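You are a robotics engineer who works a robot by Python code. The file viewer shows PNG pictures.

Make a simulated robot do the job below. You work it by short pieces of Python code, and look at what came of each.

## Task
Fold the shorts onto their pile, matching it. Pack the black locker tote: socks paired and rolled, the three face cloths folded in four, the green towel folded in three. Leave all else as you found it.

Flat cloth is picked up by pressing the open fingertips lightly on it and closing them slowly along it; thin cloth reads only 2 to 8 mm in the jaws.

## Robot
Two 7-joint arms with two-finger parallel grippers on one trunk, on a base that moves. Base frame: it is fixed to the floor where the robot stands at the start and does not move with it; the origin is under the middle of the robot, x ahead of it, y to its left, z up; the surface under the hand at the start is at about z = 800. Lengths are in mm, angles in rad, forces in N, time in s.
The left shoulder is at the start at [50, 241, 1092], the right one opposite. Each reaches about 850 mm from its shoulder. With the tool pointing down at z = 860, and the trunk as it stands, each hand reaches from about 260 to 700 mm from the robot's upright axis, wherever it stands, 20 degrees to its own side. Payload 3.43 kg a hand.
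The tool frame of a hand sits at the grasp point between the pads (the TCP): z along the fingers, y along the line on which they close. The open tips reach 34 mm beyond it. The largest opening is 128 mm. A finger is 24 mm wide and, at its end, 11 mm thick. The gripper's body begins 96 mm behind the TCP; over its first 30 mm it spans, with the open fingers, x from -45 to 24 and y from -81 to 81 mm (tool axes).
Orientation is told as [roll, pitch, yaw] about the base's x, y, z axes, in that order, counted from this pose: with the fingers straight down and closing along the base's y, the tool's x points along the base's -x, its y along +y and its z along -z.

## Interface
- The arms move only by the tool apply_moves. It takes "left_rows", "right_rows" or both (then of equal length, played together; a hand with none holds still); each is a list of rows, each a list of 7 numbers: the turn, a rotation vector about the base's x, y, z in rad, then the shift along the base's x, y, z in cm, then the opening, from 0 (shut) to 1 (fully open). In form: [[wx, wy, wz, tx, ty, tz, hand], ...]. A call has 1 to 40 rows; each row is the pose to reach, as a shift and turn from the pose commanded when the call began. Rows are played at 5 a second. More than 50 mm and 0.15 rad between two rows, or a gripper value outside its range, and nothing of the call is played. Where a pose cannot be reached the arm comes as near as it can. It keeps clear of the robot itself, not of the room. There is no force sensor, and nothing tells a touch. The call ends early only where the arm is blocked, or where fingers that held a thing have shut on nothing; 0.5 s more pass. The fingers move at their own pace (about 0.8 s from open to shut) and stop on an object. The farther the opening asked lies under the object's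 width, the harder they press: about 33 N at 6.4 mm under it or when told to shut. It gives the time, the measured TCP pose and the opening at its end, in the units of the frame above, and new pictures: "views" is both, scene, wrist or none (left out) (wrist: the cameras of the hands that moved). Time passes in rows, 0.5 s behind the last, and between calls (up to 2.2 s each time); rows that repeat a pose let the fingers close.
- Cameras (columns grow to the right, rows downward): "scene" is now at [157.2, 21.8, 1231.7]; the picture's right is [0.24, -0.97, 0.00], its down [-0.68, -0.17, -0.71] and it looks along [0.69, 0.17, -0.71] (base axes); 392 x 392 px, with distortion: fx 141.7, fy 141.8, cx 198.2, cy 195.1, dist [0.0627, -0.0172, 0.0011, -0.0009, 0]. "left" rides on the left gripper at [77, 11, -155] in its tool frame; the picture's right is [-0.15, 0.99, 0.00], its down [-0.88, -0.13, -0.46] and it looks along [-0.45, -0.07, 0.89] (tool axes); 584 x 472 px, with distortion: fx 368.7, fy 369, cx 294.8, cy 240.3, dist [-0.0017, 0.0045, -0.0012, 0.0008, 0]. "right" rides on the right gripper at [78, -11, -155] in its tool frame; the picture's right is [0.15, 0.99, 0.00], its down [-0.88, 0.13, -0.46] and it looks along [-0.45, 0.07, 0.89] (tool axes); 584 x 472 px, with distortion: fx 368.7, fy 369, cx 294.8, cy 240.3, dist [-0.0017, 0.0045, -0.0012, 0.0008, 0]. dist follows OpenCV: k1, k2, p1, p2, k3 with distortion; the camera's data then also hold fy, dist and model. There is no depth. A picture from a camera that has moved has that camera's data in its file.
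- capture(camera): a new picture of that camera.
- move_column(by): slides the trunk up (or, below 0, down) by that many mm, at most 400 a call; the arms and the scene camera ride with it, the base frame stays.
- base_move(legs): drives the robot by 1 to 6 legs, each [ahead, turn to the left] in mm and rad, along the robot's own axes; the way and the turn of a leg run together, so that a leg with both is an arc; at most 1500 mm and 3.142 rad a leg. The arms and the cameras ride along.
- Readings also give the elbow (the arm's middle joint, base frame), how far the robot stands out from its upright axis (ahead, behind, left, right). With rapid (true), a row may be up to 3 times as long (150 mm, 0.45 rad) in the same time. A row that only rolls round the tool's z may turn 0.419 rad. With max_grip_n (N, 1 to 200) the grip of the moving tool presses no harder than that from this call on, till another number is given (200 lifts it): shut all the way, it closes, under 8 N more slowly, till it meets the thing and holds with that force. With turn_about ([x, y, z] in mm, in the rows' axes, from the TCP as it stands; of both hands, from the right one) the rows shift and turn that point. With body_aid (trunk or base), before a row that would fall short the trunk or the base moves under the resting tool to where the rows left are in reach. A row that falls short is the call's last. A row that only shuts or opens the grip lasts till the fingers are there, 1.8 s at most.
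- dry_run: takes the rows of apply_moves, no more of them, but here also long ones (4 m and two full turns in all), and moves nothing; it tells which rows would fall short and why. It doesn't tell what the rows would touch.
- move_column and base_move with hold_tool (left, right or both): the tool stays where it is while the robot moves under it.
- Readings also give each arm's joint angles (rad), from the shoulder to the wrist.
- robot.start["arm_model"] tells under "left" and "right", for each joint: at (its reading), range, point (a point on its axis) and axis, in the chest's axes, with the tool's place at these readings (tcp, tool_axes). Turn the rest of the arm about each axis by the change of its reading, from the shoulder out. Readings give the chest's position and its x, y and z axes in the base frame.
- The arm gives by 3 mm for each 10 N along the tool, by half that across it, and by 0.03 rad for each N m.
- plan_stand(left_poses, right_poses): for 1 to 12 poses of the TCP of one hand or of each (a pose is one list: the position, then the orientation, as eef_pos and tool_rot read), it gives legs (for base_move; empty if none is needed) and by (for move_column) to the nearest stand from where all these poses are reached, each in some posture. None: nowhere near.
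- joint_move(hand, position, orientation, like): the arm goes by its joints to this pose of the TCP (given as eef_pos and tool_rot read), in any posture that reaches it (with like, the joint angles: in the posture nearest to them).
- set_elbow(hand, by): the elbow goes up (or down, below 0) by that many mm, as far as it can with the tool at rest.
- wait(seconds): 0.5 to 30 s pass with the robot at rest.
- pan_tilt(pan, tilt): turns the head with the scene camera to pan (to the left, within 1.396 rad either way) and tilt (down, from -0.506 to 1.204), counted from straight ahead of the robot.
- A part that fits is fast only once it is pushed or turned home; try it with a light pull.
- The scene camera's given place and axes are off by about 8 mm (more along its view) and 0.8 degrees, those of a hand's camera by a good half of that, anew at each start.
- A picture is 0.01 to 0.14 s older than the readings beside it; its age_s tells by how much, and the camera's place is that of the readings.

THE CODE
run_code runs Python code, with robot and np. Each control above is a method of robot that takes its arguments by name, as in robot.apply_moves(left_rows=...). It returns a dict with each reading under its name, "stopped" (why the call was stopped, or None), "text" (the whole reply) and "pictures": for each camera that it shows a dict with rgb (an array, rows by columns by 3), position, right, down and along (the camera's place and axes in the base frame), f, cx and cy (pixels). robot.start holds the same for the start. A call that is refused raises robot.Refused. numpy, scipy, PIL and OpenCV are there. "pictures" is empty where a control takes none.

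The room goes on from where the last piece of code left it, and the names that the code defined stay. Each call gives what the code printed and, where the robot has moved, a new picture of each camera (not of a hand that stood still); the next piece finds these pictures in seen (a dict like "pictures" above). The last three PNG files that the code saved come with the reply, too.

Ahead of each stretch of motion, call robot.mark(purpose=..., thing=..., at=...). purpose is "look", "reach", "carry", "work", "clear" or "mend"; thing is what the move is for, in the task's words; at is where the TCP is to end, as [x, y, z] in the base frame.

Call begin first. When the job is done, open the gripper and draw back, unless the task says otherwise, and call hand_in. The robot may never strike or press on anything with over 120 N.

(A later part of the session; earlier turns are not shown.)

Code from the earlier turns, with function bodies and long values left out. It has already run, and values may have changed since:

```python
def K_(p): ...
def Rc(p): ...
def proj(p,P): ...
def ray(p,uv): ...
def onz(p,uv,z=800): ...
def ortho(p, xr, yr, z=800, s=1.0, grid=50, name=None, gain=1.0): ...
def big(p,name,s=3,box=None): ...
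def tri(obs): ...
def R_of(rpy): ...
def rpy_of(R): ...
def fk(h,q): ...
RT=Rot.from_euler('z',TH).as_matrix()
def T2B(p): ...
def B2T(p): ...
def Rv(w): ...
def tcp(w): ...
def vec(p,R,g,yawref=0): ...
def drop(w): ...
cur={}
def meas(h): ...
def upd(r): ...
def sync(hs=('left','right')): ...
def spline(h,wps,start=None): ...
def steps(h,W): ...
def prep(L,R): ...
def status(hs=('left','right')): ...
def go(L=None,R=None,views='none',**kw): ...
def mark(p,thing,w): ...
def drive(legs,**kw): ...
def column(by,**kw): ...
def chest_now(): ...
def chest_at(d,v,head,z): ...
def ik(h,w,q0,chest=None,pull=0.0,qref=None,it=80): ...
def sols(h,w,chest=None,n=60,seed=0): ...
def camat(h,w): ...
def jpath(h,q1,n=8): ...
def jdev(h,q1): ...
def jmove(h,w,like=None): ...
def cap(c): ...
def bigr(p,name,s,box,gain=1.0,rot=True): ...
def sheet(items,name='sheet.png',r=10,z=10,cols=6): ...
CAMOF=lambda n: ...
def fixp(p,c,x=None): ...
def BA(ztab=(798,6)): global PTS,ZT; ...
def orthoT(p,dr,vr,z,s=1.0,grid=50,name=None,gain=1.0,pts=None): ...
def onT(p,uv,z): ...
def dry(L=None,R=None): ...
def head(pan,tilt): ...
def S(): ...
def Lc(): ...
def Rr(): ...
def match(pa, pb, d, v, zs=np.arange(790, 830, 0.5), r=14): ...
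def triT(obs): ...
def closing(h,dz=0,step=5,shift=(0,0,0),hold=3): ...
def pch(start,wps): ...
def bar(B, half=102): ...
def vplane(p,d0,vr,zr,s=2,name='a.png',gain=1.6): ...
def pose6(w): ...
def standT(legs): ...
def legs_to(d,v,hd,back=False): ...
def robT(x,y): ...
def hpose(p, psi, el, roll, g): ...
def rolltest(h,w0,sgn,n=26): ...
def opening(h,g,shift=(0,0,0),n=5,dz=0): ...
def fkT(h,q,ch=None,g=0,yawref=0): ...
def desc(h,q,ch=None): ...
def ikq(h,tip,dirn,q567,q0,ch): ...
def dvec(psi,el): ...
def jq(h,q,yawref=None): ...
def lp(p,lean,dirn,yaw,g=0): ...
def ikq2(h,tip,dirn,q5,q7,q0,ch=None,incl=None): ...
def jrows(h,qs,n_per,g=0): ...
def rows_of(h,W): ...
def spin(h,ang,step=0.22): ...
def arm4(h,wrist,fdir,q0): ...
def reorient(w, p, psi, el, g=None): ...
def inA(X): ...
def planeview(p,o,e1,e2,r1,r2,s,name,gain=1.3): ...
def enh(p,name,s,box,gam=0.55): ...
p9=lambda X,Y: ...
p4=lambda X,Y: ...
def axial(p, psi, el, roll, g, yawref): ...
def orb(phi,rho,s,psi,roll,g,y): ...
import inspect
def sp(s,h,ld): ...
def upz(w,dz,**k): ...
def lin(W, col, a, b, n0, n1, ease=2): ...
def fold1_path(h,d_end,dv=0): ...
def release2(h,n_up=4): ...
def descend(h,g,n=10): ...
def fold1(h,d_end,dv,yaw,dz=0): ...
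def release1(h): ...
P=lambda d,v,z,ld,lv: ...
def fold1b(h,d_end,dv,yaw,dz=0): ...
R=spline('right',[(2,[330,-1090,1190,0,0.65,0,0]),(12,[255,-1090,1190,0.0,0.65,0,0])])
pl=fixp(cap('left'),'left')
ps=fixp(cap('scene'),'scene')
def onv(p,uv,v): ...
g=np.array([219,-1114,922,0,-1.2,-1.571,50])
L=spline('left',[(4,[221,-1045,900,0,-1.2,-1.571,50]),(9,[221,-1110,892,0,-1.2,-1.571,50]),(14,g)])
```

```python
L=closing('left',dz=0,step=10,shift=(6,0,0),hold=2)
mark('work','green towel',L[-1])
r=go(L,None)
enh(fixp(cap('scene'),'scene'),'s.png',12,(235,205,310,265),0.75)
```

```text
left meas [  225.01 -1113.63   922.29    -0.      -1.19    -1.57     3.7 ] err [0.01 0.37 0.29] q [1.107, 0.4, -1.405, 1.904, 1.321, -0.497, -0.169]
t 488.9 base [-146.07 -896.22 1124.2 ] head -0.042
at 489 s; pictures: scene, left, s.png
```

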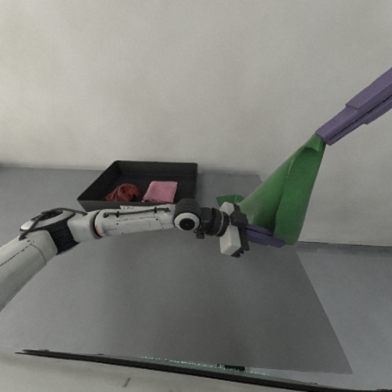

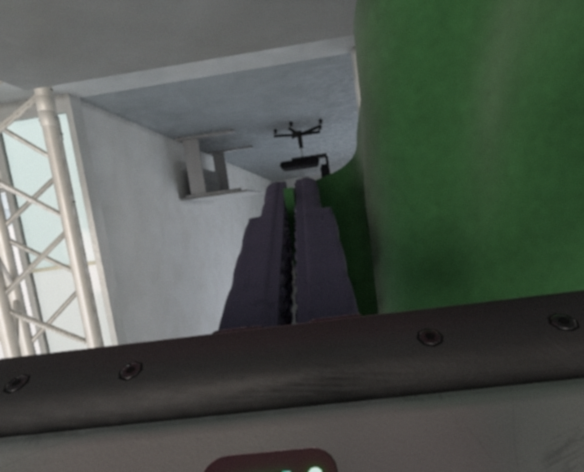

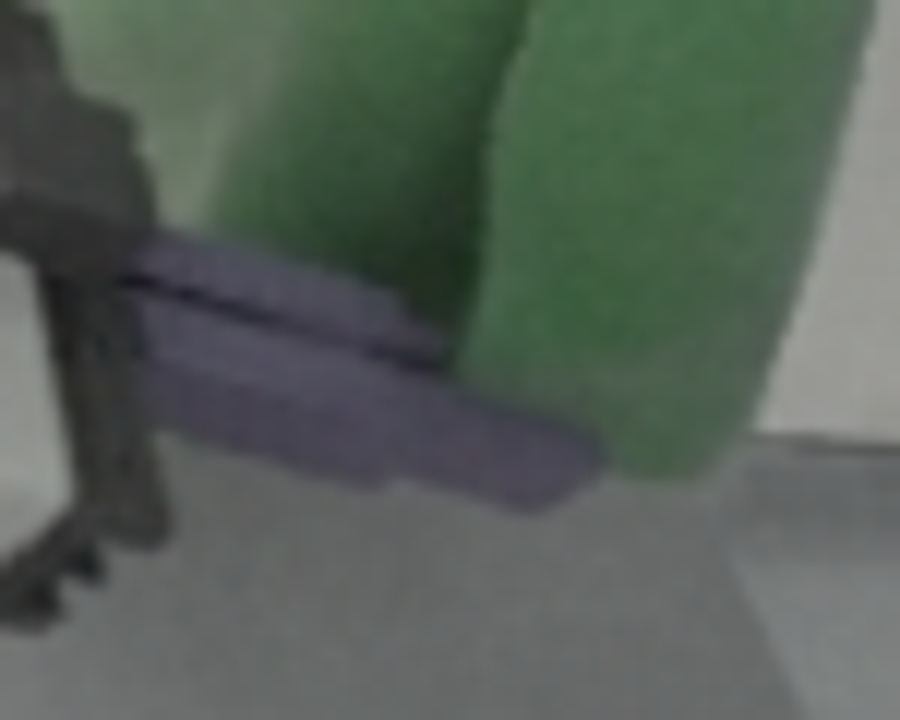

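```python
sync()
N=24
R=spline('right',[(8,[270,-1125,1190,0.08,0.63,0,0]),(N,[360,-1178,1200,0.45,0.55,0,0])])
s=pch(np.zeros(1),[(N,np.ones(1))])[:,0]
u0=cur['left'][:3]-cur['right'][:3]; r0=np.linalg.norm(u0); a0=np.arctan2(u0[1],-u0[2]); print(r0,a0)
L=np.zeros((N,7))
for i in range(N):
    a=a0+(np.pi/2-a0)*s[i]; rr=r0-14*np.sin(np.pi*s[i])**0.8-6*s[i]; dd=u0[0]*(1-s[i]**2)
    q=np.sqrt(rr**2-dd**2)
    L[i,:3]=R[i,:3]+[dd,q*np.sin(a),-q*np.cos(a)]
    L[i,3:]=[0.7*s[i]**1.5,-1.19+1.09*s[i],-1.571,0]
print(L[::3])
if dry(L,R):
    mark('work','green towel',L[-1])
    r=go(L,R)
```

```text
270.2223426739489 -0.08830298012841008
[[  225.35 -1112.43   922.65     0.      -1.18    -1.57     0.  ]
 [  229.92 -1094.52   926.25     0.01    -1.11    -1.57     0.  ]
 [  238.39 -1056.02   940.11     0.07    -0.97    -1.57     0.  ]
 [  251.94 -1003.74   972.54     0.16    -0.78    -1.57     0.  ]
 [  276.41  -957.75  1024.98     0.3     -0.58    -1.57     0.  ]
 [  306.61  -927.79  1088.95     0.45    -0.38    -1.57     0.  ]
 [  335.55  -915.45  1149.86     0.59    -0.22    -1.57     0.  ]
 [  355.53  -913.87  1191.       0.68    -0.12    -1.57     0.  ]]
{'left': (24.9, 0.082), 'right': (7.9, 0.032)} 24 every row is in reach
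left meas [ 359.65 -915.72 1199.64    0.7    -0.1    -1.58    3.7 ] err [-0.35 -1.94 -0.36] q [2.176, 0.255, -1.349, 1.595, 1.496, -1.703, -0.19]
right meas [  359.28 -1174.86  1201.02     0.45     0.57     0.       2.8 ] err [-0.72  3.14  1.02] q [1.981, 1.023, -1.208, 1.445, 2.009, -1.618, 0.59]
t 494.3 base [-145.97 -896.23 1124.4 ] head -0.042
at 494 s; pictures: scene, right, left
```

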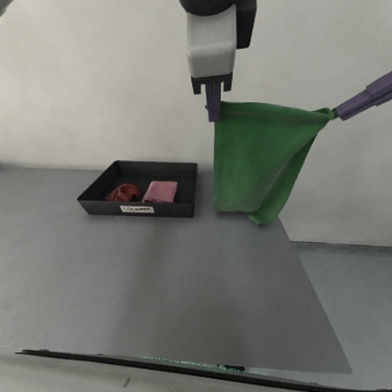

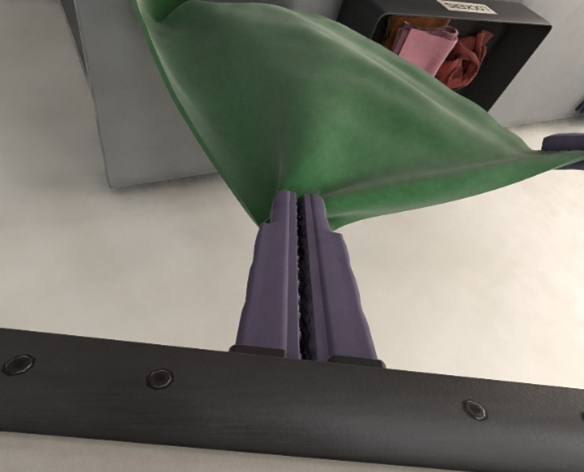

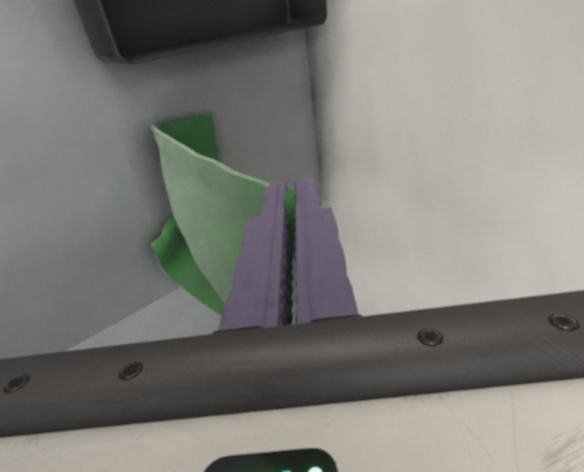

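```python
L=spline('left',[(6,[400,-919,1240,0.85,-0.1,-1.571,0])]); R=spline('right',[(6,[400,-1172,1240,0.58,0.55,0,0])])
if dry(L,R):
    r=go(L,R)
    r=column(95)
    enh(fixp(cap('scene'),'scene'),'s.png',4.5,(170,50,370,260),0.75)
```

```text
{'left': (12.5, 0.036), 'right': (12.7, 0.031)} 6 every row is in reach
left meas [ 399.75 -919.58 1238.87    0.85   -0.1    -1.57    3.7 ] err [-0.25 -0.58 -1.13] q [2.22, 0.23, -1.396, 1.515, 1.379, -1.63, -0.25]
right meas [  400.07 -1171.92  1240.6      0.58     0.56     0.       2.5 ] err [0.07 0.08 0.6 ] q [2.039, 0.937, -1.229, 1.33, 1.937, -1.548, 0.543]
t 497.0 base [-145.97 -896.23 1124.  ] head -0.042
left meas [ 400.54 -919.74 1333.57    0.85   -0.1    -1.57    3.7 ] err [0. 0. 0.] q [2.22, 0.23, -1.398, 1.515, 1.379, -1.628, -0.25]
right meas [  400.36 -1171.64  1334.19     0.58     0.56     0.       2.5 ] err [0. 0. 0.] q [2.037, 0.941, -1.23, 1.335, 1.939, -1.546, 0.545]
t 498.8 base [-145.67 -896.25 1219.6 ] head -0.042
at 499 s; pictures: scene, right, left, s.png
```

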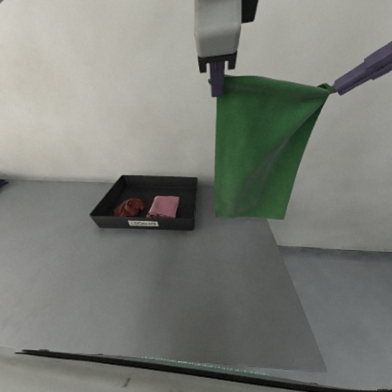

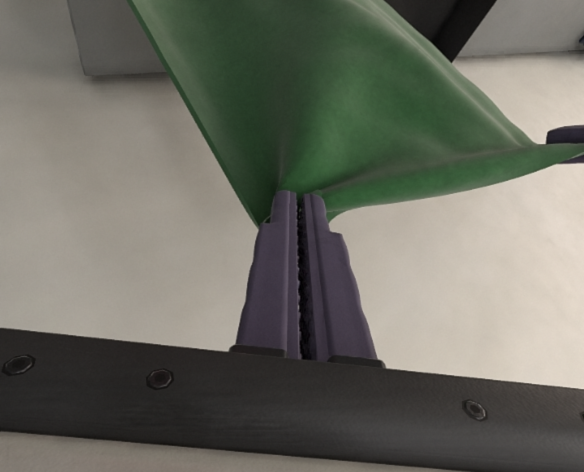

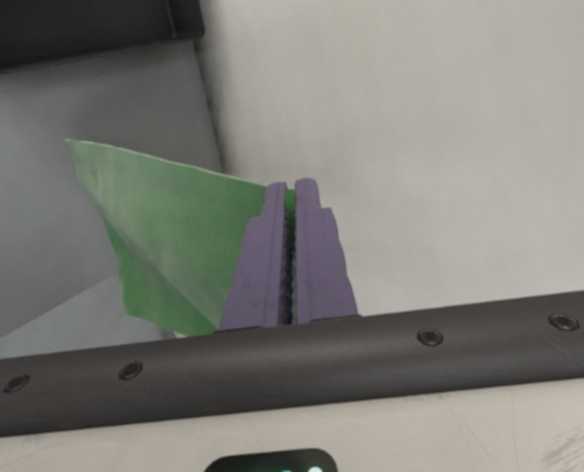

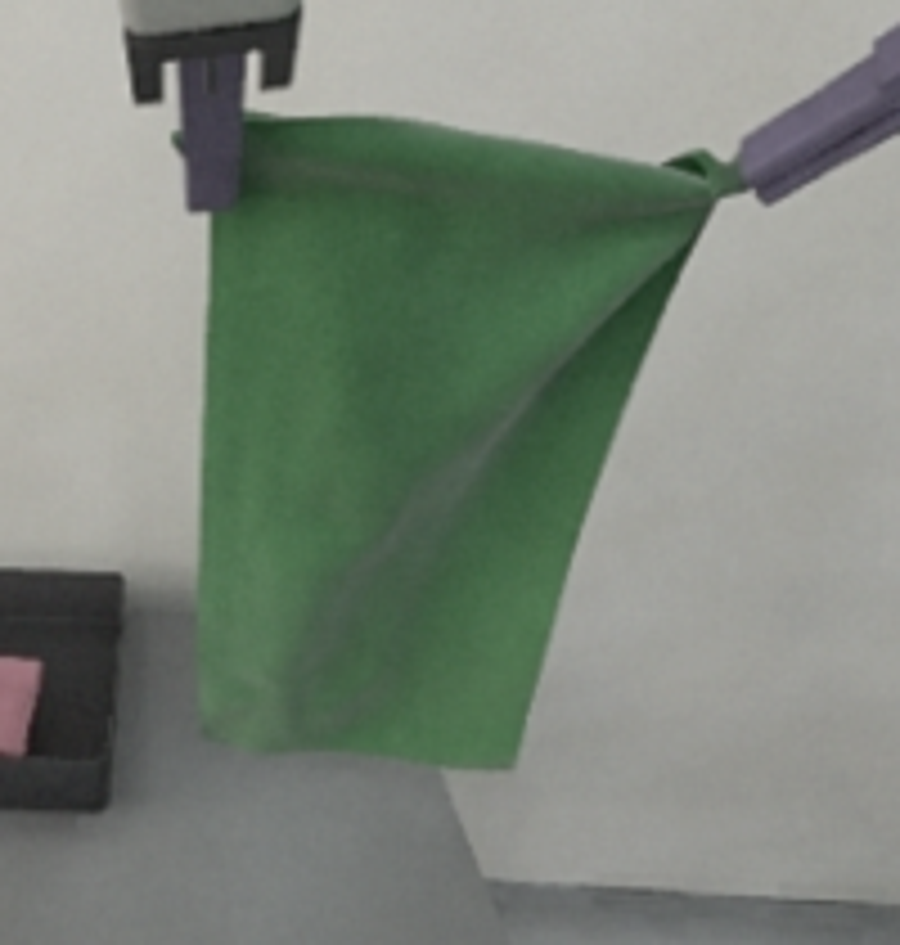

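```python
ps=fixp(cap('scene'),'scene'); pl=fixp(cap('left'),'left')
enh(pl,'l.png',3,(30,110,330,360),0.75); enh(ps,'s.png',8,(200,170,310,235),0.75)
```

```text
at 502 s; pictures: l.png, s.png
```

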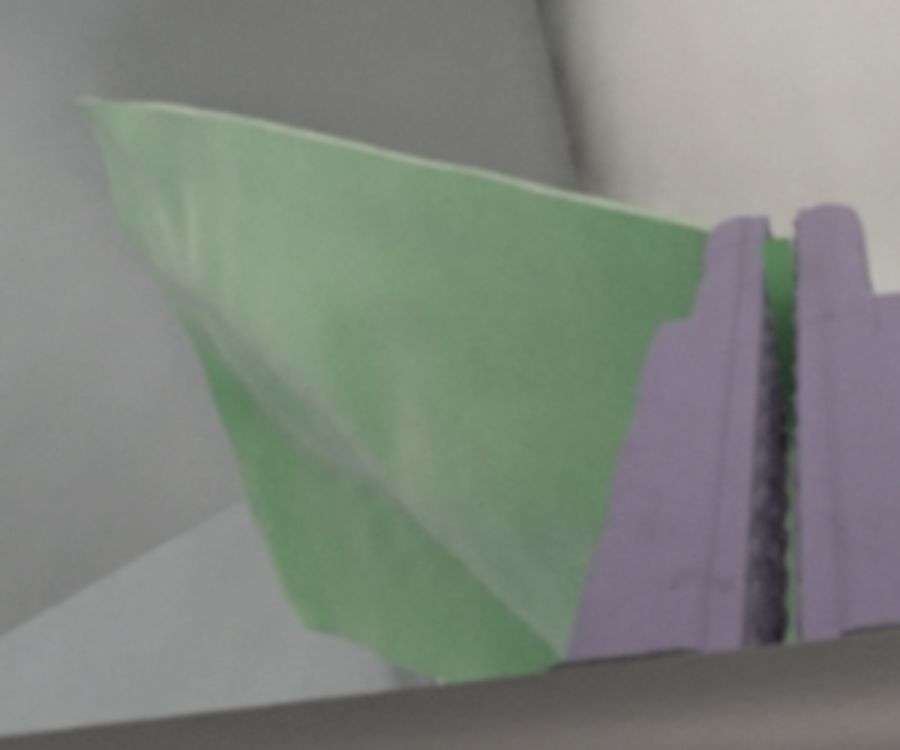

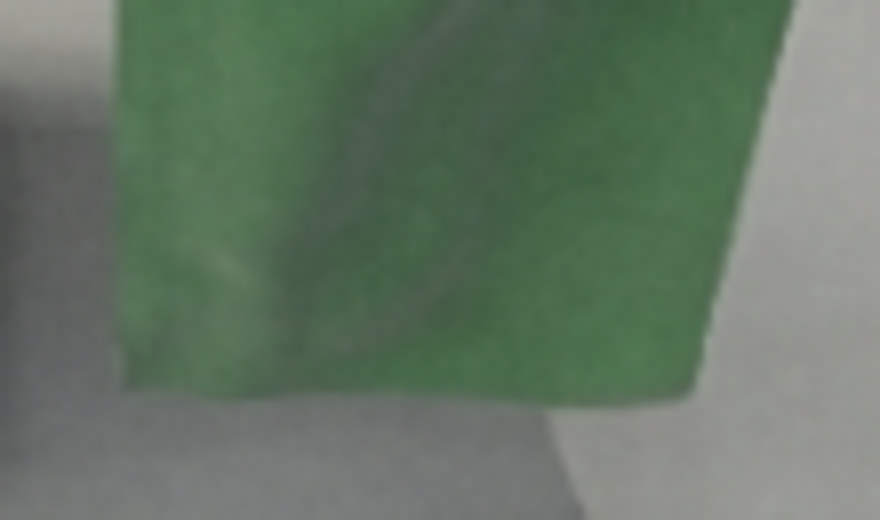

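```python
a=triT([(ps,(200+124/8,170+388/8)),(pl,(30+82/3,110+99/3))]); b=triT([(ps,(200+693/8,170+397/8)),(pl,(30+306/3,110+628/3))]); print(a,b,np.linalg.norm(a[0]-b[0]))
print(onv(ps,(215.5,218.5),-925))
```

```text
(array([ 438.67, -961.09,  831.3 ]), [array([-0.1,  0. ]), array([0.1, 0.2])]) (array([  413.04, -1264.72,   882.4 ]), [array([ 1.4, -0.5]), array([-2. , -2.5])]) 308.96300749442486
[ 183.01 -925.   1152.14]
at 502 s; pictures: none, as the robot has not moved
```

```python
sync()
Lk=[(11,[618,-904,1322,1.1,-0.3,-1.571,0]),(14,[590,-904,1300,1.08,-0.28,-1.571,0]),(18,[505,-904,1255,0.98,-0.22,-1.571,0]),(24,[365,-904,1130,0.75,-0.12,-1.571,0]),(30,[240,-904,975,0.45,-0.05,-1.571,0]),(35,[165,-904,870,0.25,0,-1.571,0]),(39,[125,-904,822,0.18,0,-1.571,0])]
Rk=[(11,[618,-1155,1297,0.92,0.42,0,0]),(14,[590,-1155,1275,0.9,0.43,0,0]),(18,[505,-1155,1232,0.76,0.47,0,0]),(24,[365,-1156,1112,0.5,0.55,0,0]),(30,[240,-1157,966,0.22,0.62,0,0]),(35,[160,-1157,868,0.06,0.65,0,0]),(39,[115,-1157,822,0.0,0.65,0,0])]
L=spline('left',Lk); R=spline('right',Rk)
dry(L,R)
```

```text
{'left': (33.0, 0.054), 'right': (32.1, 0.05)} 39 every row is in reach
at 503 s; pictures: scene
```

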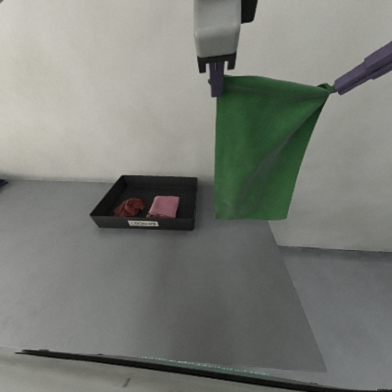

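```python
mark('work','green towel',L[-1])
Lall,Rall=L,R
r=go(L[:25],R[:25])
enh(fixp(cap('scene'),'scene'),'s.png',4.5,(170,90,370,290),0.75)
```

```text
left meas [ 342.   -903.23 1106.27    0.7    -0.11   -1.57    3.7 ] err [-0.86  0.77  0.56] q [1.904, 0.363, -1.569, 2.063, 1.19, -1.55, 0.188]
right meas [  342.56 -1155.99  1090.38     0.45     0.56    -0.       2.8 ] err [-0.4   0.2   1.44] q [1.597, 1.326, -1.358, 1.941, 1.89, -1.101, 0.553]
t 508.6 base [-145.97 -896.13 1219.1 ] head -0.042
at 509 s; pictures: scene, right, left, s.png
```

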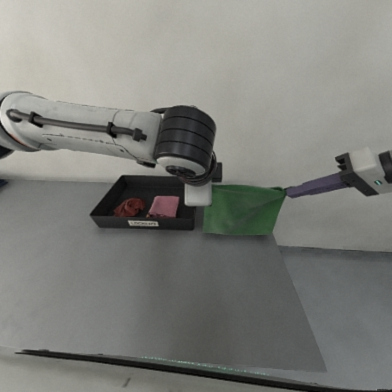

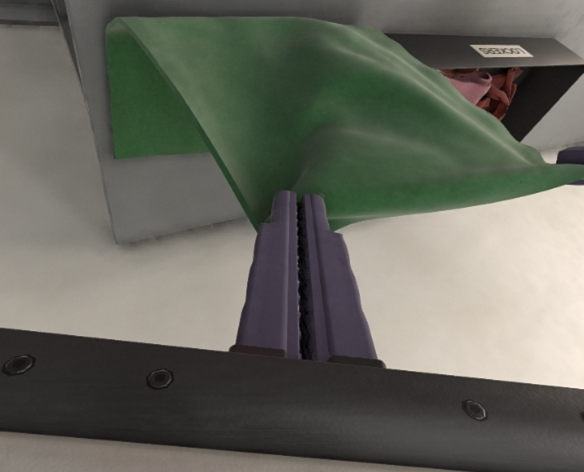

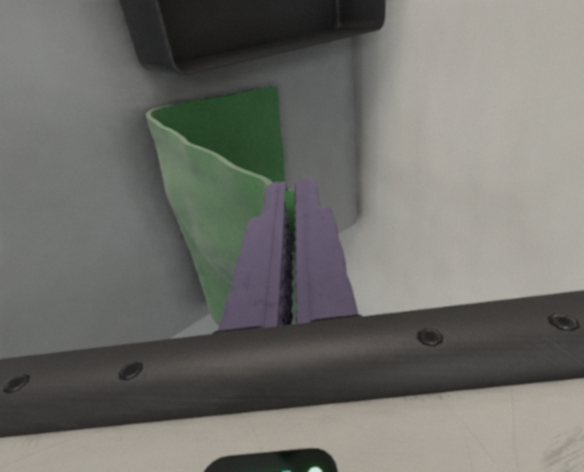

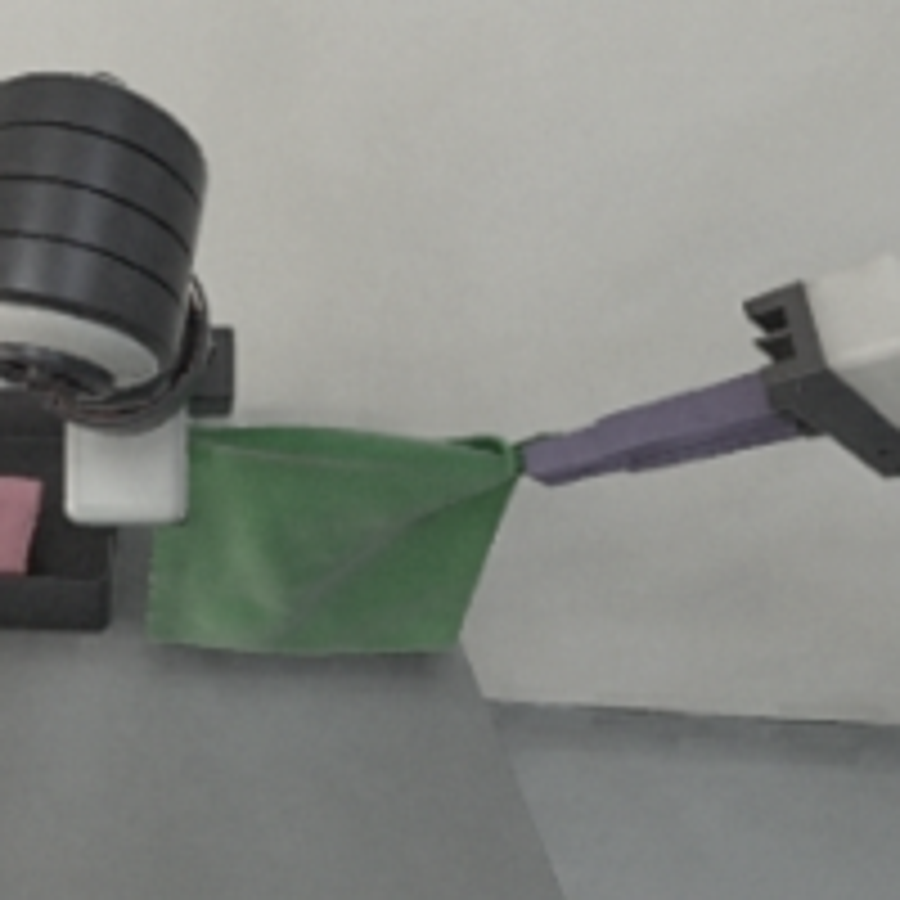

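```python
pl=Lc(); pr=Rr()
print(onT(pl,(277,86),803),onT(pl,(170,104),803),onT(pr,(115,158),803),onT(pr,(108,35),803),onT(pr,(210,152),803))
```

```text
[[ 572.32 -909.84  803.  ]] [[ 410.47 -897.06  803.  ]] [[  550.11 -1207.36   803.  ]] [[  397.99 -1196.57   803.  ]] [[  560.18 -1082.23   803.  ]]
at 509 s; pictures: none, as the robot has not moved
```

```python
L=spline('left',[(6,[225,-900,992,0.35,-0.04,-1.571,0]),(12,[118,-896,878,0.05,0,-1.571,0]),(17,[62,-894,820,0.0,0,-1.571,0])])
R=spline('right',[(6,[225,-1153,985,0.2,0.62,0,0]),(12,[116,-1150,876,0.02,0.65,0,0]),(17,[58,-1148,820,-0.05,0.65,0,0])])
dry(L,R)
```

```text
{'left': (33.2, 0.079), 'right': (32.8, 0.057)} 17 every row is in reach
at 510 s; pictures: scene
```

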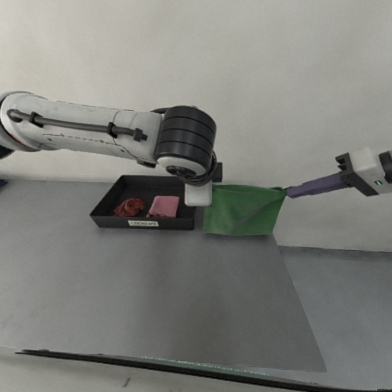

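```python
mark('work','green towel',L[-1])
r=go(L,R)
orthoT(fixp(cap('scene'),'scene'),(0,640),(-1260,-820),803,1.5,grid=50,name='o.png',gain=1.5)
```

```text
left meas [  61.2  -893.33  821.     -0.     -0.     -1.57    3.7 ] err [-0.8   0.67  1.  ] q [1.353, 0.157, -1.915, 2.224, 1.166, -1.41, 0.611]
right meas [   57.39 -1148.24   820.78    -0.05     0.65    -0.       2.5 ] err [-0.61 -0.24  0.78] q [1.004, 1.649, -1.782, 2.225, 1.901, -0.724, 0.115]
t 514.3 base [-146.07 -896.22 1219.3 ] head -0.042
at 514 s; pictures: scene, right, left, o.png
```

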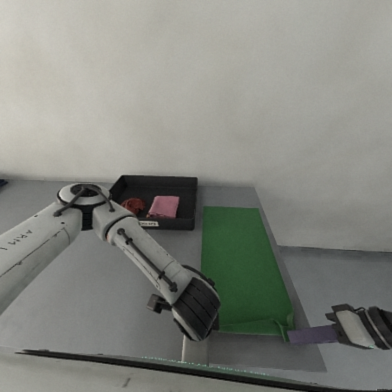

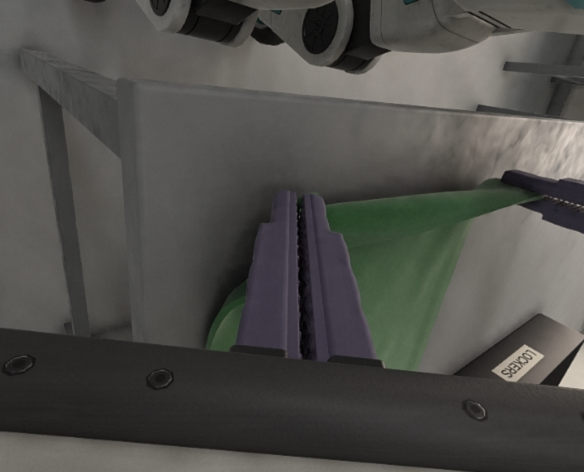

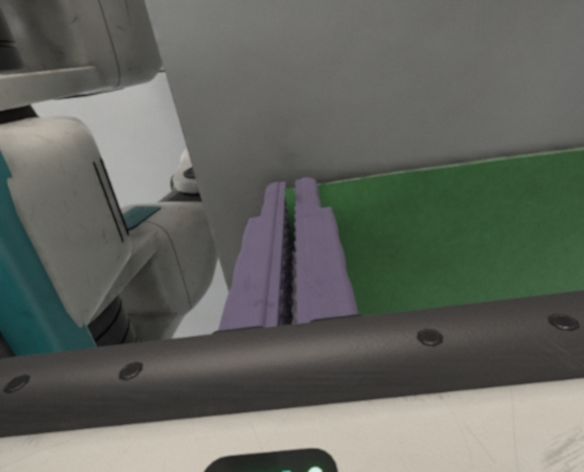

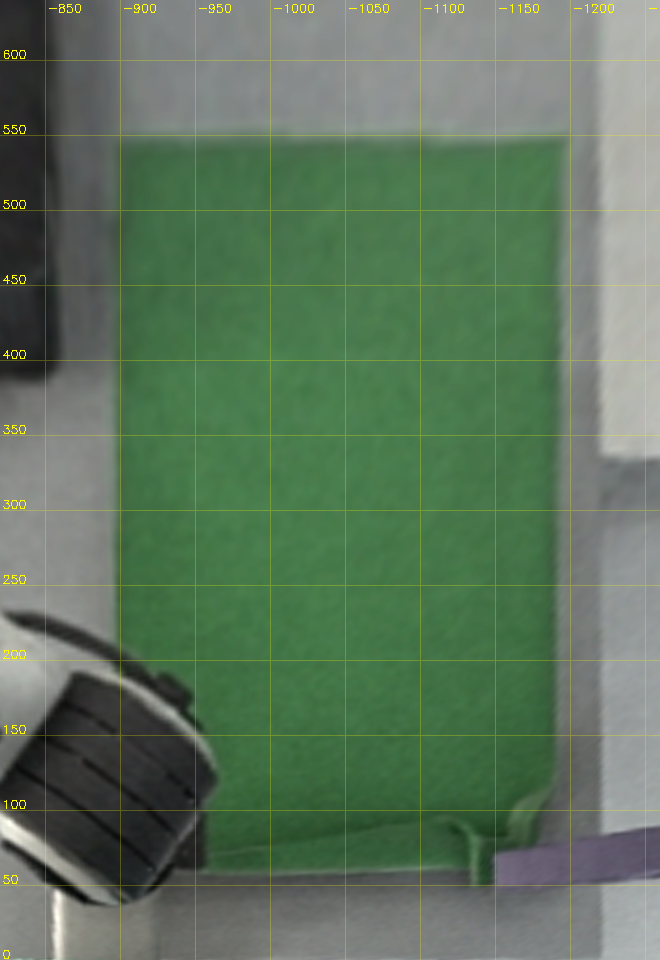

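```python
L=spline('left',[(1,[60,-894,819,0,0,-1.571,18]),(4,[52,-894,819,-0.03,0,-1.571,66]),(8,[58,-897,868,-0.03,0,-1.571,70]),(22,[215,-925,915,0,0,-1.571,66])])
R=spline('right',[(1,[57,-1149,820,-0.05,0.65,0,16]),(4,[54,-1155,825,-0.05,0.65,0,44]),(8,[54,-1187,866,-0.05,0.6,0,48]),(22,[215,-1165,915,0,0,0,66])]); R=lin(R,5,0,1.571,8,22,1)
if dry(L,R):
    mark('clear','green towel',R[-1])
    r=go(L,R)
    orthoT(fixp(cap('scene'),'scene'),(-20,620),(-1260,-820),803,1.5,grid=50,name='o.png',gain=1.5)
```

```text
{'left': (16.8, 0.014), 'right': (18.1, 0.135)} 22 left hand would fall short: row 3, 4, 5, 6 (row 3: the arm would meet the robot's body; short by 4.0 mm and 0.017 rad; another posture of the arm reaches the last pose; with body_aid the robot looks for a place from which the rows are in reach)
at 514 s; pictures: scene
```

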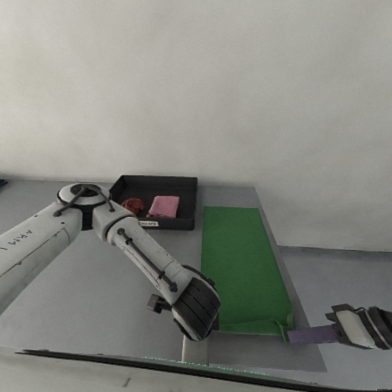

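```python
L=spline('left',[(1,[62,-894,819,0,0,-1.571,18]),(4,[63,-894,819,-0.02,0,-1.571,76]),(8,[70,-897,868,-0.02,0,-1.571,76]),(22,[215,-925,915,0,0,-1.571,66])])
if dry(L,R):
    mark('clear','green towel',R[-1])
    r=go(L,R)
    orthoT(fixp(cap('scene'),'scene'),(-20,620),(-1260,-820),803,1.5,grid=50,name='o.png',gain=1.5)
```

```text
{'left': (16.6, 0.01), 'right': (18.1, 0.135)} 22 every row is in reach
left meas [ 214.17 -924.29  916.2    -0.01   -0.     -1.57   66.  ] err [-0.83  0.71  1.2 ] q [1.557, 0.213, -1.66, 1.831, 1.538, -1.484, 0.091]
right meas [  213.98 -1165.08   915.9      0.      -0.       1.57    65.1 ] err [-1.02 -0.08  0.9 ] q [1.431, 1.089, -1.527, 2.162, 1.47, -1.541, -0.538]
t 519.0 base [-146.07 -896.12 1218.6 ] head -0.042
at 519 s; pictures: scene, right, left, o.png
```

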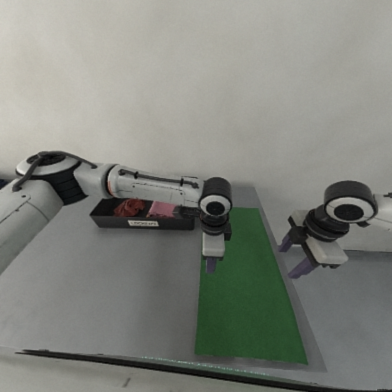

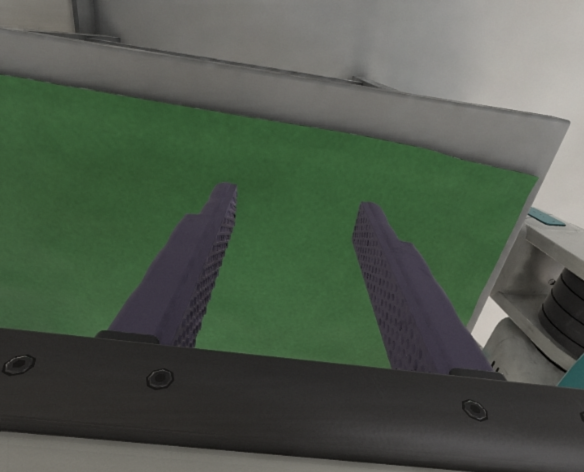

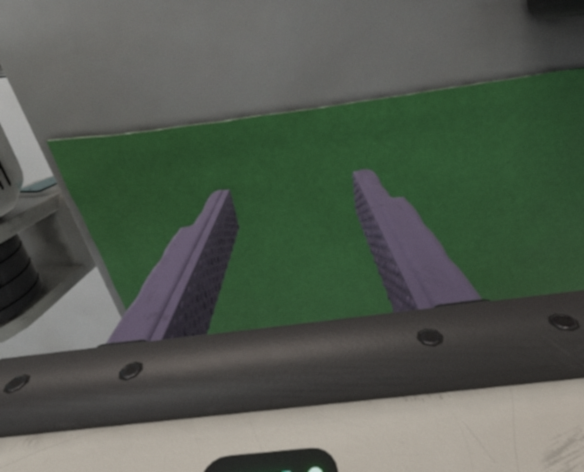

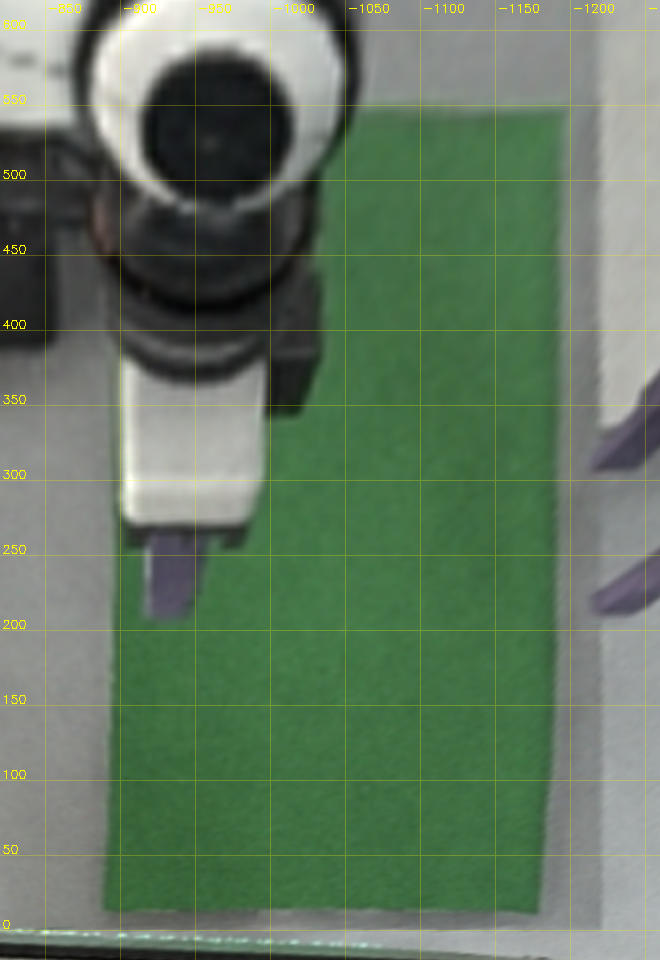

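```python
pl=Lc(); pr=Rr()
print(onT(pl,(47,141),803.5),onT(pl,(300,108),803.5),onT(pr,(537,177),803.5),onT(pr,(300,124),803.5))
sync()
gl=np.array([193,-922,801.5,0,0,-1.571-0.01,60]); gr=np.array([192,-1161,801.5,0,0,1.571-0.01,60])
L=descend('left',gl,9); R=descend('right',gr,9)
if dry(L,R):
    mark('reach','green towel',gr)
    r=go(L,R)
```

```text
[[  16.89 -887.07  803.5 ]] [[ 223.88 -891.98  803.5 ]] [[   11.07 -1178.87   803.5 ]] [[  212.95 -1192.82   803.5 ]]
{'left': (24.9, 0.003), 'right': (24.9, 0.003)} 9 every row is in reach
left meas [ 193.5  -922.31  803.3     0.     -0.     -1.58   59.8 ] err [ 0.5  -0.31  1.8 ] q [1.36, 0.183, -1.829, 1.798, 1.29, -1.337, 0.136]
right meas [  192.92 -1160.7    803.5      0.       0.       1.57    58.9 ] err [0.92 0.3  2.  ] q [1.215, 1.061, -1.682, 2.122, 1.19, -1.307, -0.489]
t 521.2 base [-146.56 -895.98 1218.1 ] head -0.042
at 521 s; pictures: scene, right, left
```

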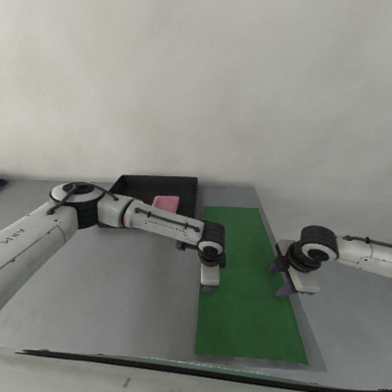

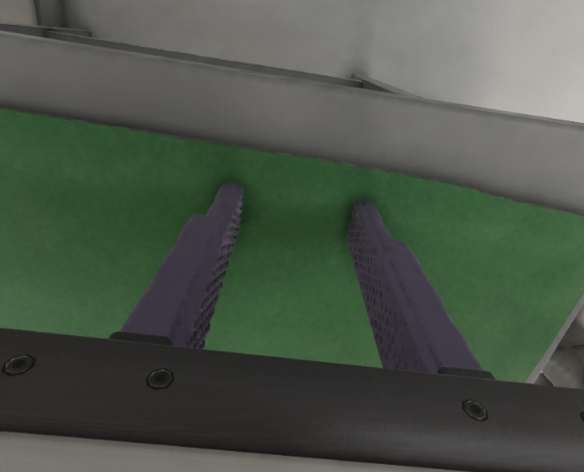

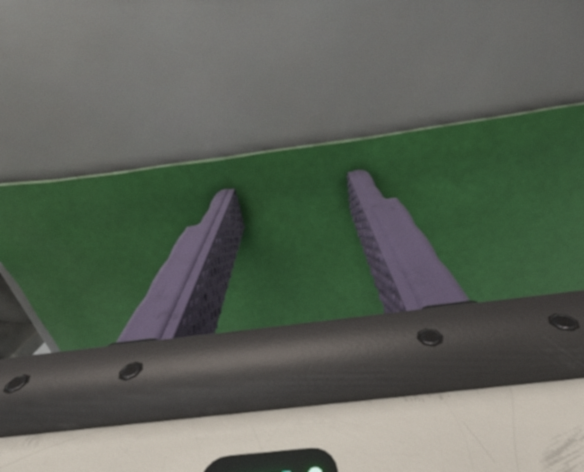

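```python
def lift1(h):
    A=closing(h,dz=-0.3,step=6,shift=(26,0,0)); w=A[-1]; v=w[1]; y=np.sign(w[5])*1.571
    B=spline(h,[(4,[240,v,848,0,0,y,0]),(9,[320,v,938,0,0,y,0]),(13,[368,v,976,0,0,y,0])],start=w)
    return np.vstack([A,B])
L=lift1('left'); R=lift1('right')
if dry(L,R):
    mark('work','green towel',R[-1])
    r=go(L,R)
```

```text
{'left': (27.5, 0.003), 'right': (27.5, 0.003)} 25 every row is in reach
left meas [ 367.89 -922.05  975.7     0.      0.     -1.57    4.3 ] err [-0.11 -0.05 -0.3 ] q [1.623, 0.105, -1.573, 1.204, 1.614, -1.593, -0.428]
right meas [  368.45 -1161.     976.5      0.       0.       1.57     4.3 ] err [ 0.45 -0.    0.5 ] q [1.546, 0.735, -1.457, 1.496, 1.543, -1.662, -0.859]
t 526.6 base [-146.07 -896.22 1222.  ] head -0.042
at 527 s; pictures: scene, right, left
```

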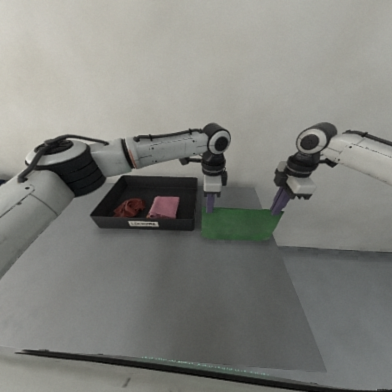

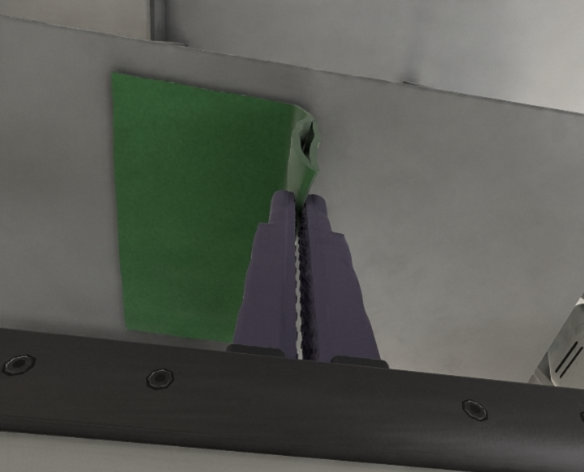

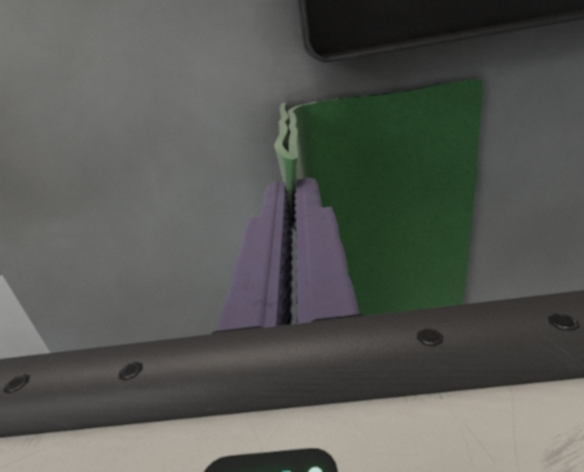

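```python
ps=S(); pl=Lc(); pr=Rr()
enh(ps,'s.png',10,(190,195,290,255),0.75)
def ond(p,uv,d):
    o=np.array(p['position']); dr=ray(p,np.array([uv],float))[0]; o2=B2T(o); d2=RT.T@dr; t=(d-o2[0])/d2[0]; return o2+t*d2
print(onT(pl,(482,80),803.5),onT(pr,(112,72),803.5))
print(triT([(ps,(201.8,237.5)),(pl,(283,103))]))
for uv in [(202,237.5),(235,239),(270,239)]: print(ond(ps,uv,360))
```

```text
[[ 543.99 -897.52  803.5 ]] [[  536.95 -1197.11   803.5 ]]
(array([ 362.98, -895.68,  784.2 ]), [array([-0.6,  0.1]), array([1. , 3.1])])
[ 360.   -899.5   790.29]
[  360.   -1049.92   791.56]
[  360.   -1198.63   807.72]
at 527 s; pictures: s.png
```

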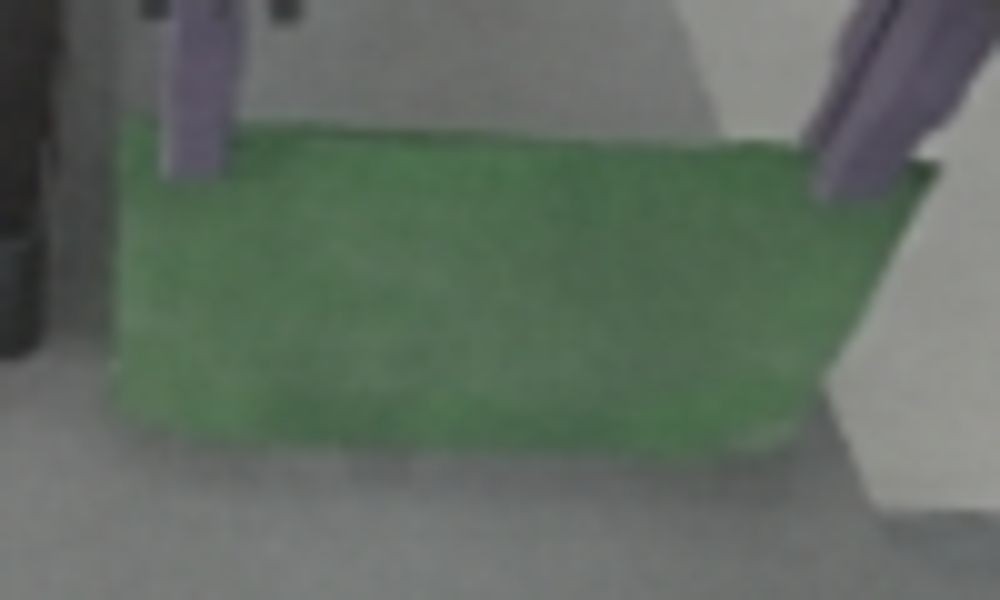

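```python
def lay1(h):
    v=cur[h][1]; y=cur[h][5]; P=lambda d,z,ld:[d,v,z,ld,0,y,0]
    return spline(h,[(2,P(352,961,-0.03)),(4,P(315,950,-0.06)),(6,P(275,941,-0.06)),(9,P(232,910,0.02)),(12,P(200,871,0.15)),(15,P(178,836,0.28)),(19,P(167,815,0.38))])
L=lay1('left'); R=lay1('right')
if dry(L,R):
    mark('work','green towel',R[-1])
    r=go(L,R)
    enh(fixp(cap('left'),'left'),'l.png',2.6,(220,60,584,300),0.7); enh(fixp(cap('right'),'right'),'r.png',2.6,(0,60,364,300),0.7)
```

```text
{'left': (21.0, 0.046), 'right': (21.0, 0.046)} 19 every row is in reach
left meas [ 166.84 -921.76  814.91    0.38   -0.     -1.57    4.  ] err [-0.16  0.24 -0.09] q [1.401, 0.031, -2.011, 2.089, 0.883, -1.511, 0.677]
right meas [  167.53 -1160.89   815.11     0.38     0.01     1.57     4.  ] err [0.53 0.11 0.11] q [1.047, 1.267, -1.778, 2.492, 0.503, -1.21, -0.15]
t 532.1 base [-146.07 -896.12 1218.9 ] head -0.042
at 533 s; pictures: scene, right, left, l.png, r.png
```

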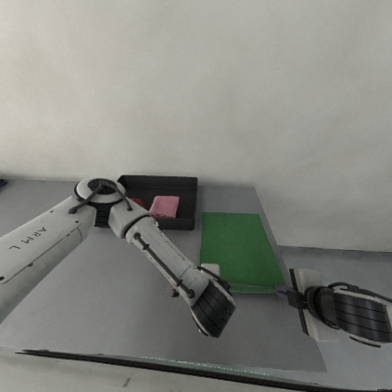

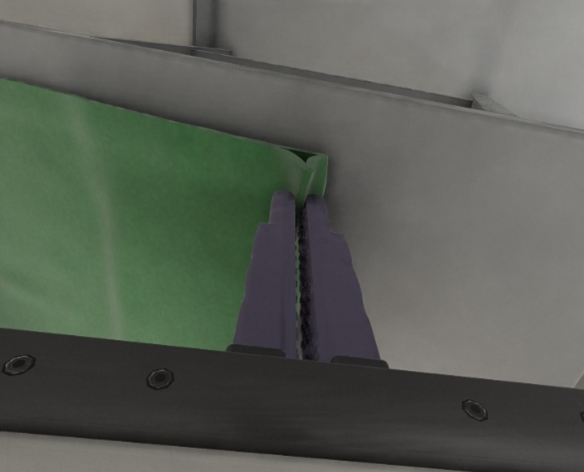

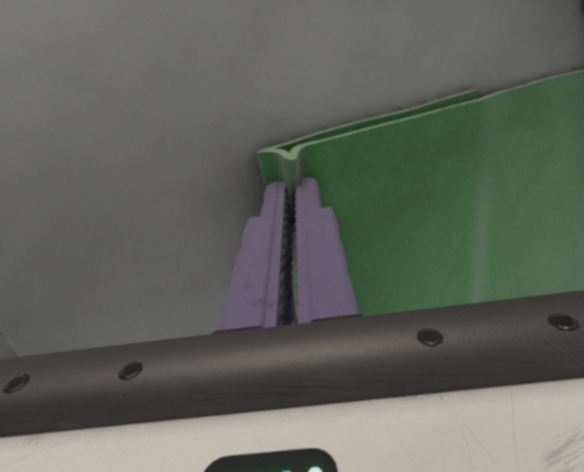

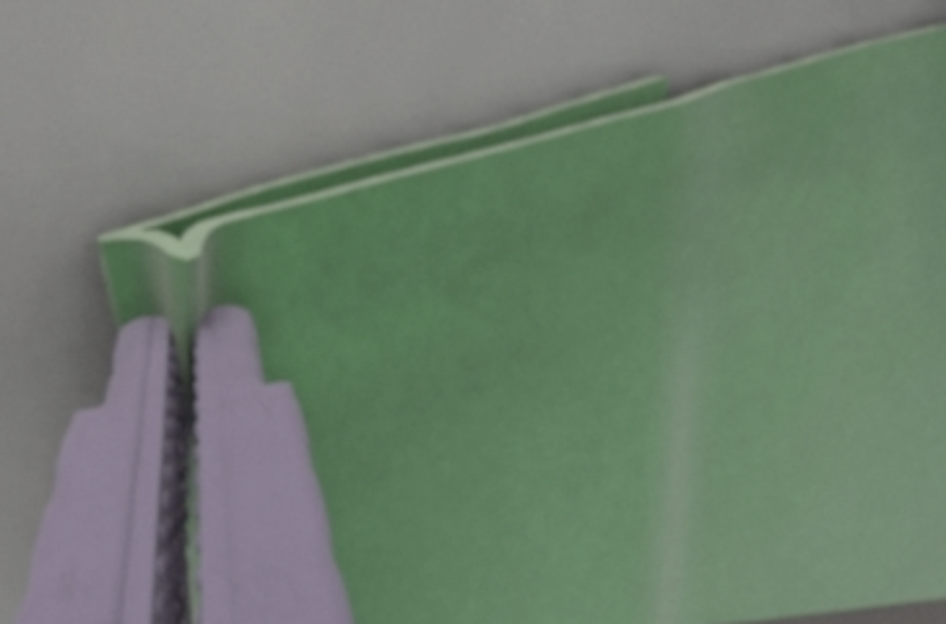

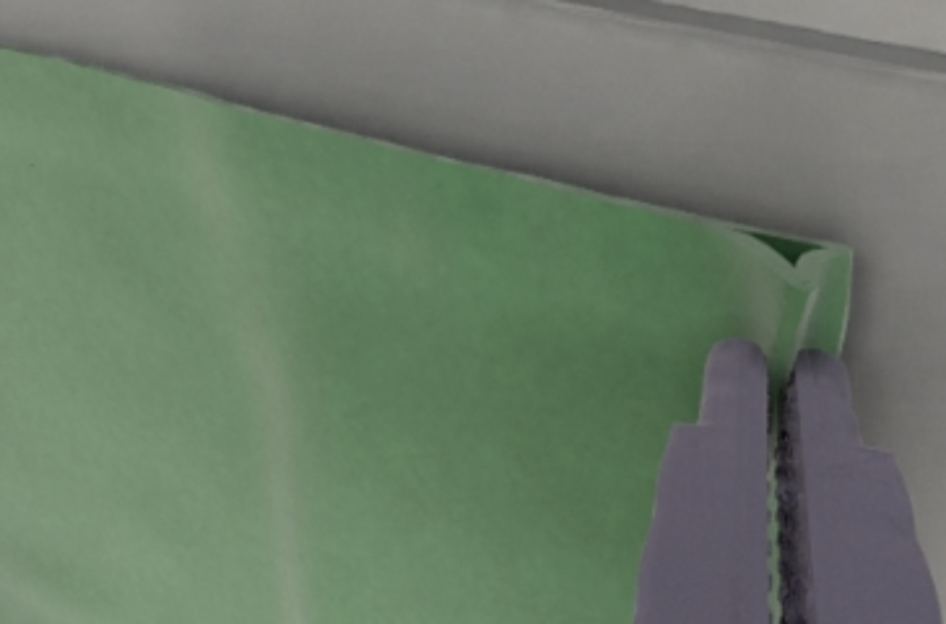

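```python
pl=Lc(); pr=Rr(); ps=S()
print('A edge L',onT(pl,(476,90),802.5),'loop L',onT(pl,(259,152),808),'crease',onT(pl,(480,260),807),onT(pr,(76,105),807),onT(pr,(112,260),807),'loop R',onT(pr,(327,155),808))
orthoT(ps,(100,560),(-1260,-820),803,2,grid=50,name='o.png',gain=1.5)
```

```text
A edge L [[ 302.57 -887.71  802.5 ]] loop L [[ 154.76 -892.37  808.  ]] crease [[  315.23 -1015.85   807.  ]] [[  327.02 -1186.18   807.  ]] [[  309.08 -1076.05   807.  ]] loop R [[  157.36 -1193.37   808.  ]]
at 533 s; pictures: o.png
```

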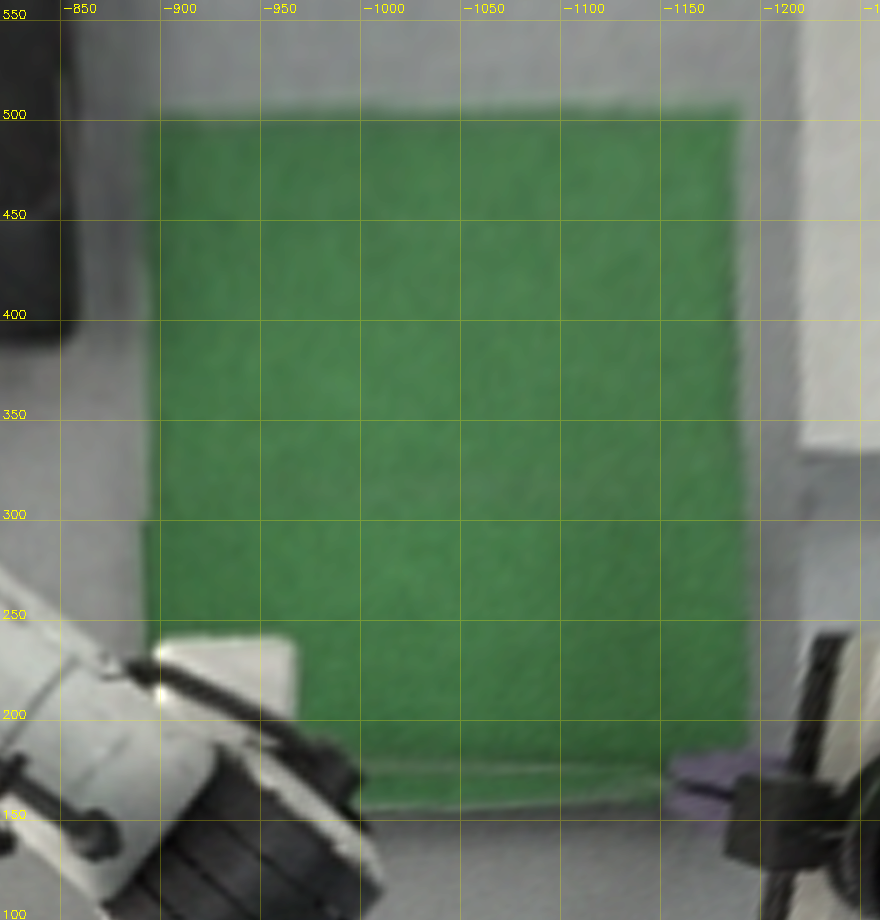

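```python
def rel3(h):
    d,v,z,ld,lv,y,_=cur[h]
    return spline(h,[(1,[d,v,z+1,ld,0,y,16]),(4,[d-3,v,z+9,ld-0.03,0,y,50]),(8,[d-14,v,z+52,ld-0.14,0,y,56]),(18,[326,v,885,0,0,y,108])])
L=rel3('left'); R=rel3('right')
if dry(L,R):
    mark('clear','green towel',R[-1])
    r=go(L,R)
    orthoT(fixp(cap('scene'),'scene'),(100,560),(-1260,-820),805,2,grid=50,name='o.png',gain=1.5)
```

```text
{'left': (26.7, 0.032), 'right': (26.7, 0.032)} 18 right hand would fall short: row 5, 6, 7, 8 (row 5: joint 4 at its end (1 is at the shoulder); short by 6.0 mm and 0.017 rad; another posture of the arm reaches the last pose; with body_aid the robot looks for a place from which the rows are in reach)
at 534 s; pictures: scene
```

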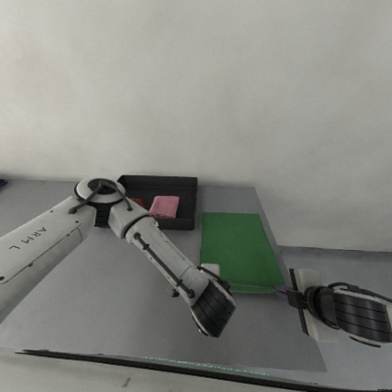

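```python
def rel3(h):
    d,v,z,ld,lv,y,_=cur[h]
    return spline(h,[(1,[d,v,z+1,ld-0.01,0,y,16]),(4,[d-3,v,z+9,ld-0.08,0,y,52]),(8,[d-10,v,z+52,ld-0.26,0,y,58]),(18,[326,v,885,0,0,y,108])])
L=rel3('left'); R=rel3('right')
if dry(L,R):
    mark('clear','green towel',R[-1])
    r=go(L,R)
    orthoT(fixp(cap('scene'),'scene'),(100,560),(-1260,-820),805,2,grid=50,name='o.png',gain=1.5)
```

```text
{'left': (25.6, 0.054), 'right': (25.6, 0.054)} 18 every row is in reach
left meas [ 325.97 -922.44  885.2     0.      0.     -1.57  106.6 ] err [-0.03 -0.44  0.2 ] q [1.508, 0.152, -1.689, 1.391, 1.531, -1.435, -0.281]
right meas [  326.67 -1161.29   885.7      0.       0.       1.58   107.  ] err [ 0.67 -0.29  0.7 ] q [1.4, 0.833, -1.534, 1.679, 1.445, -1.489, -0.768]
t 538.0 base [-146.07 -896.12 1218.6 ] head -0.042
at 538 s; pictures: scene, right, left, o.png
```

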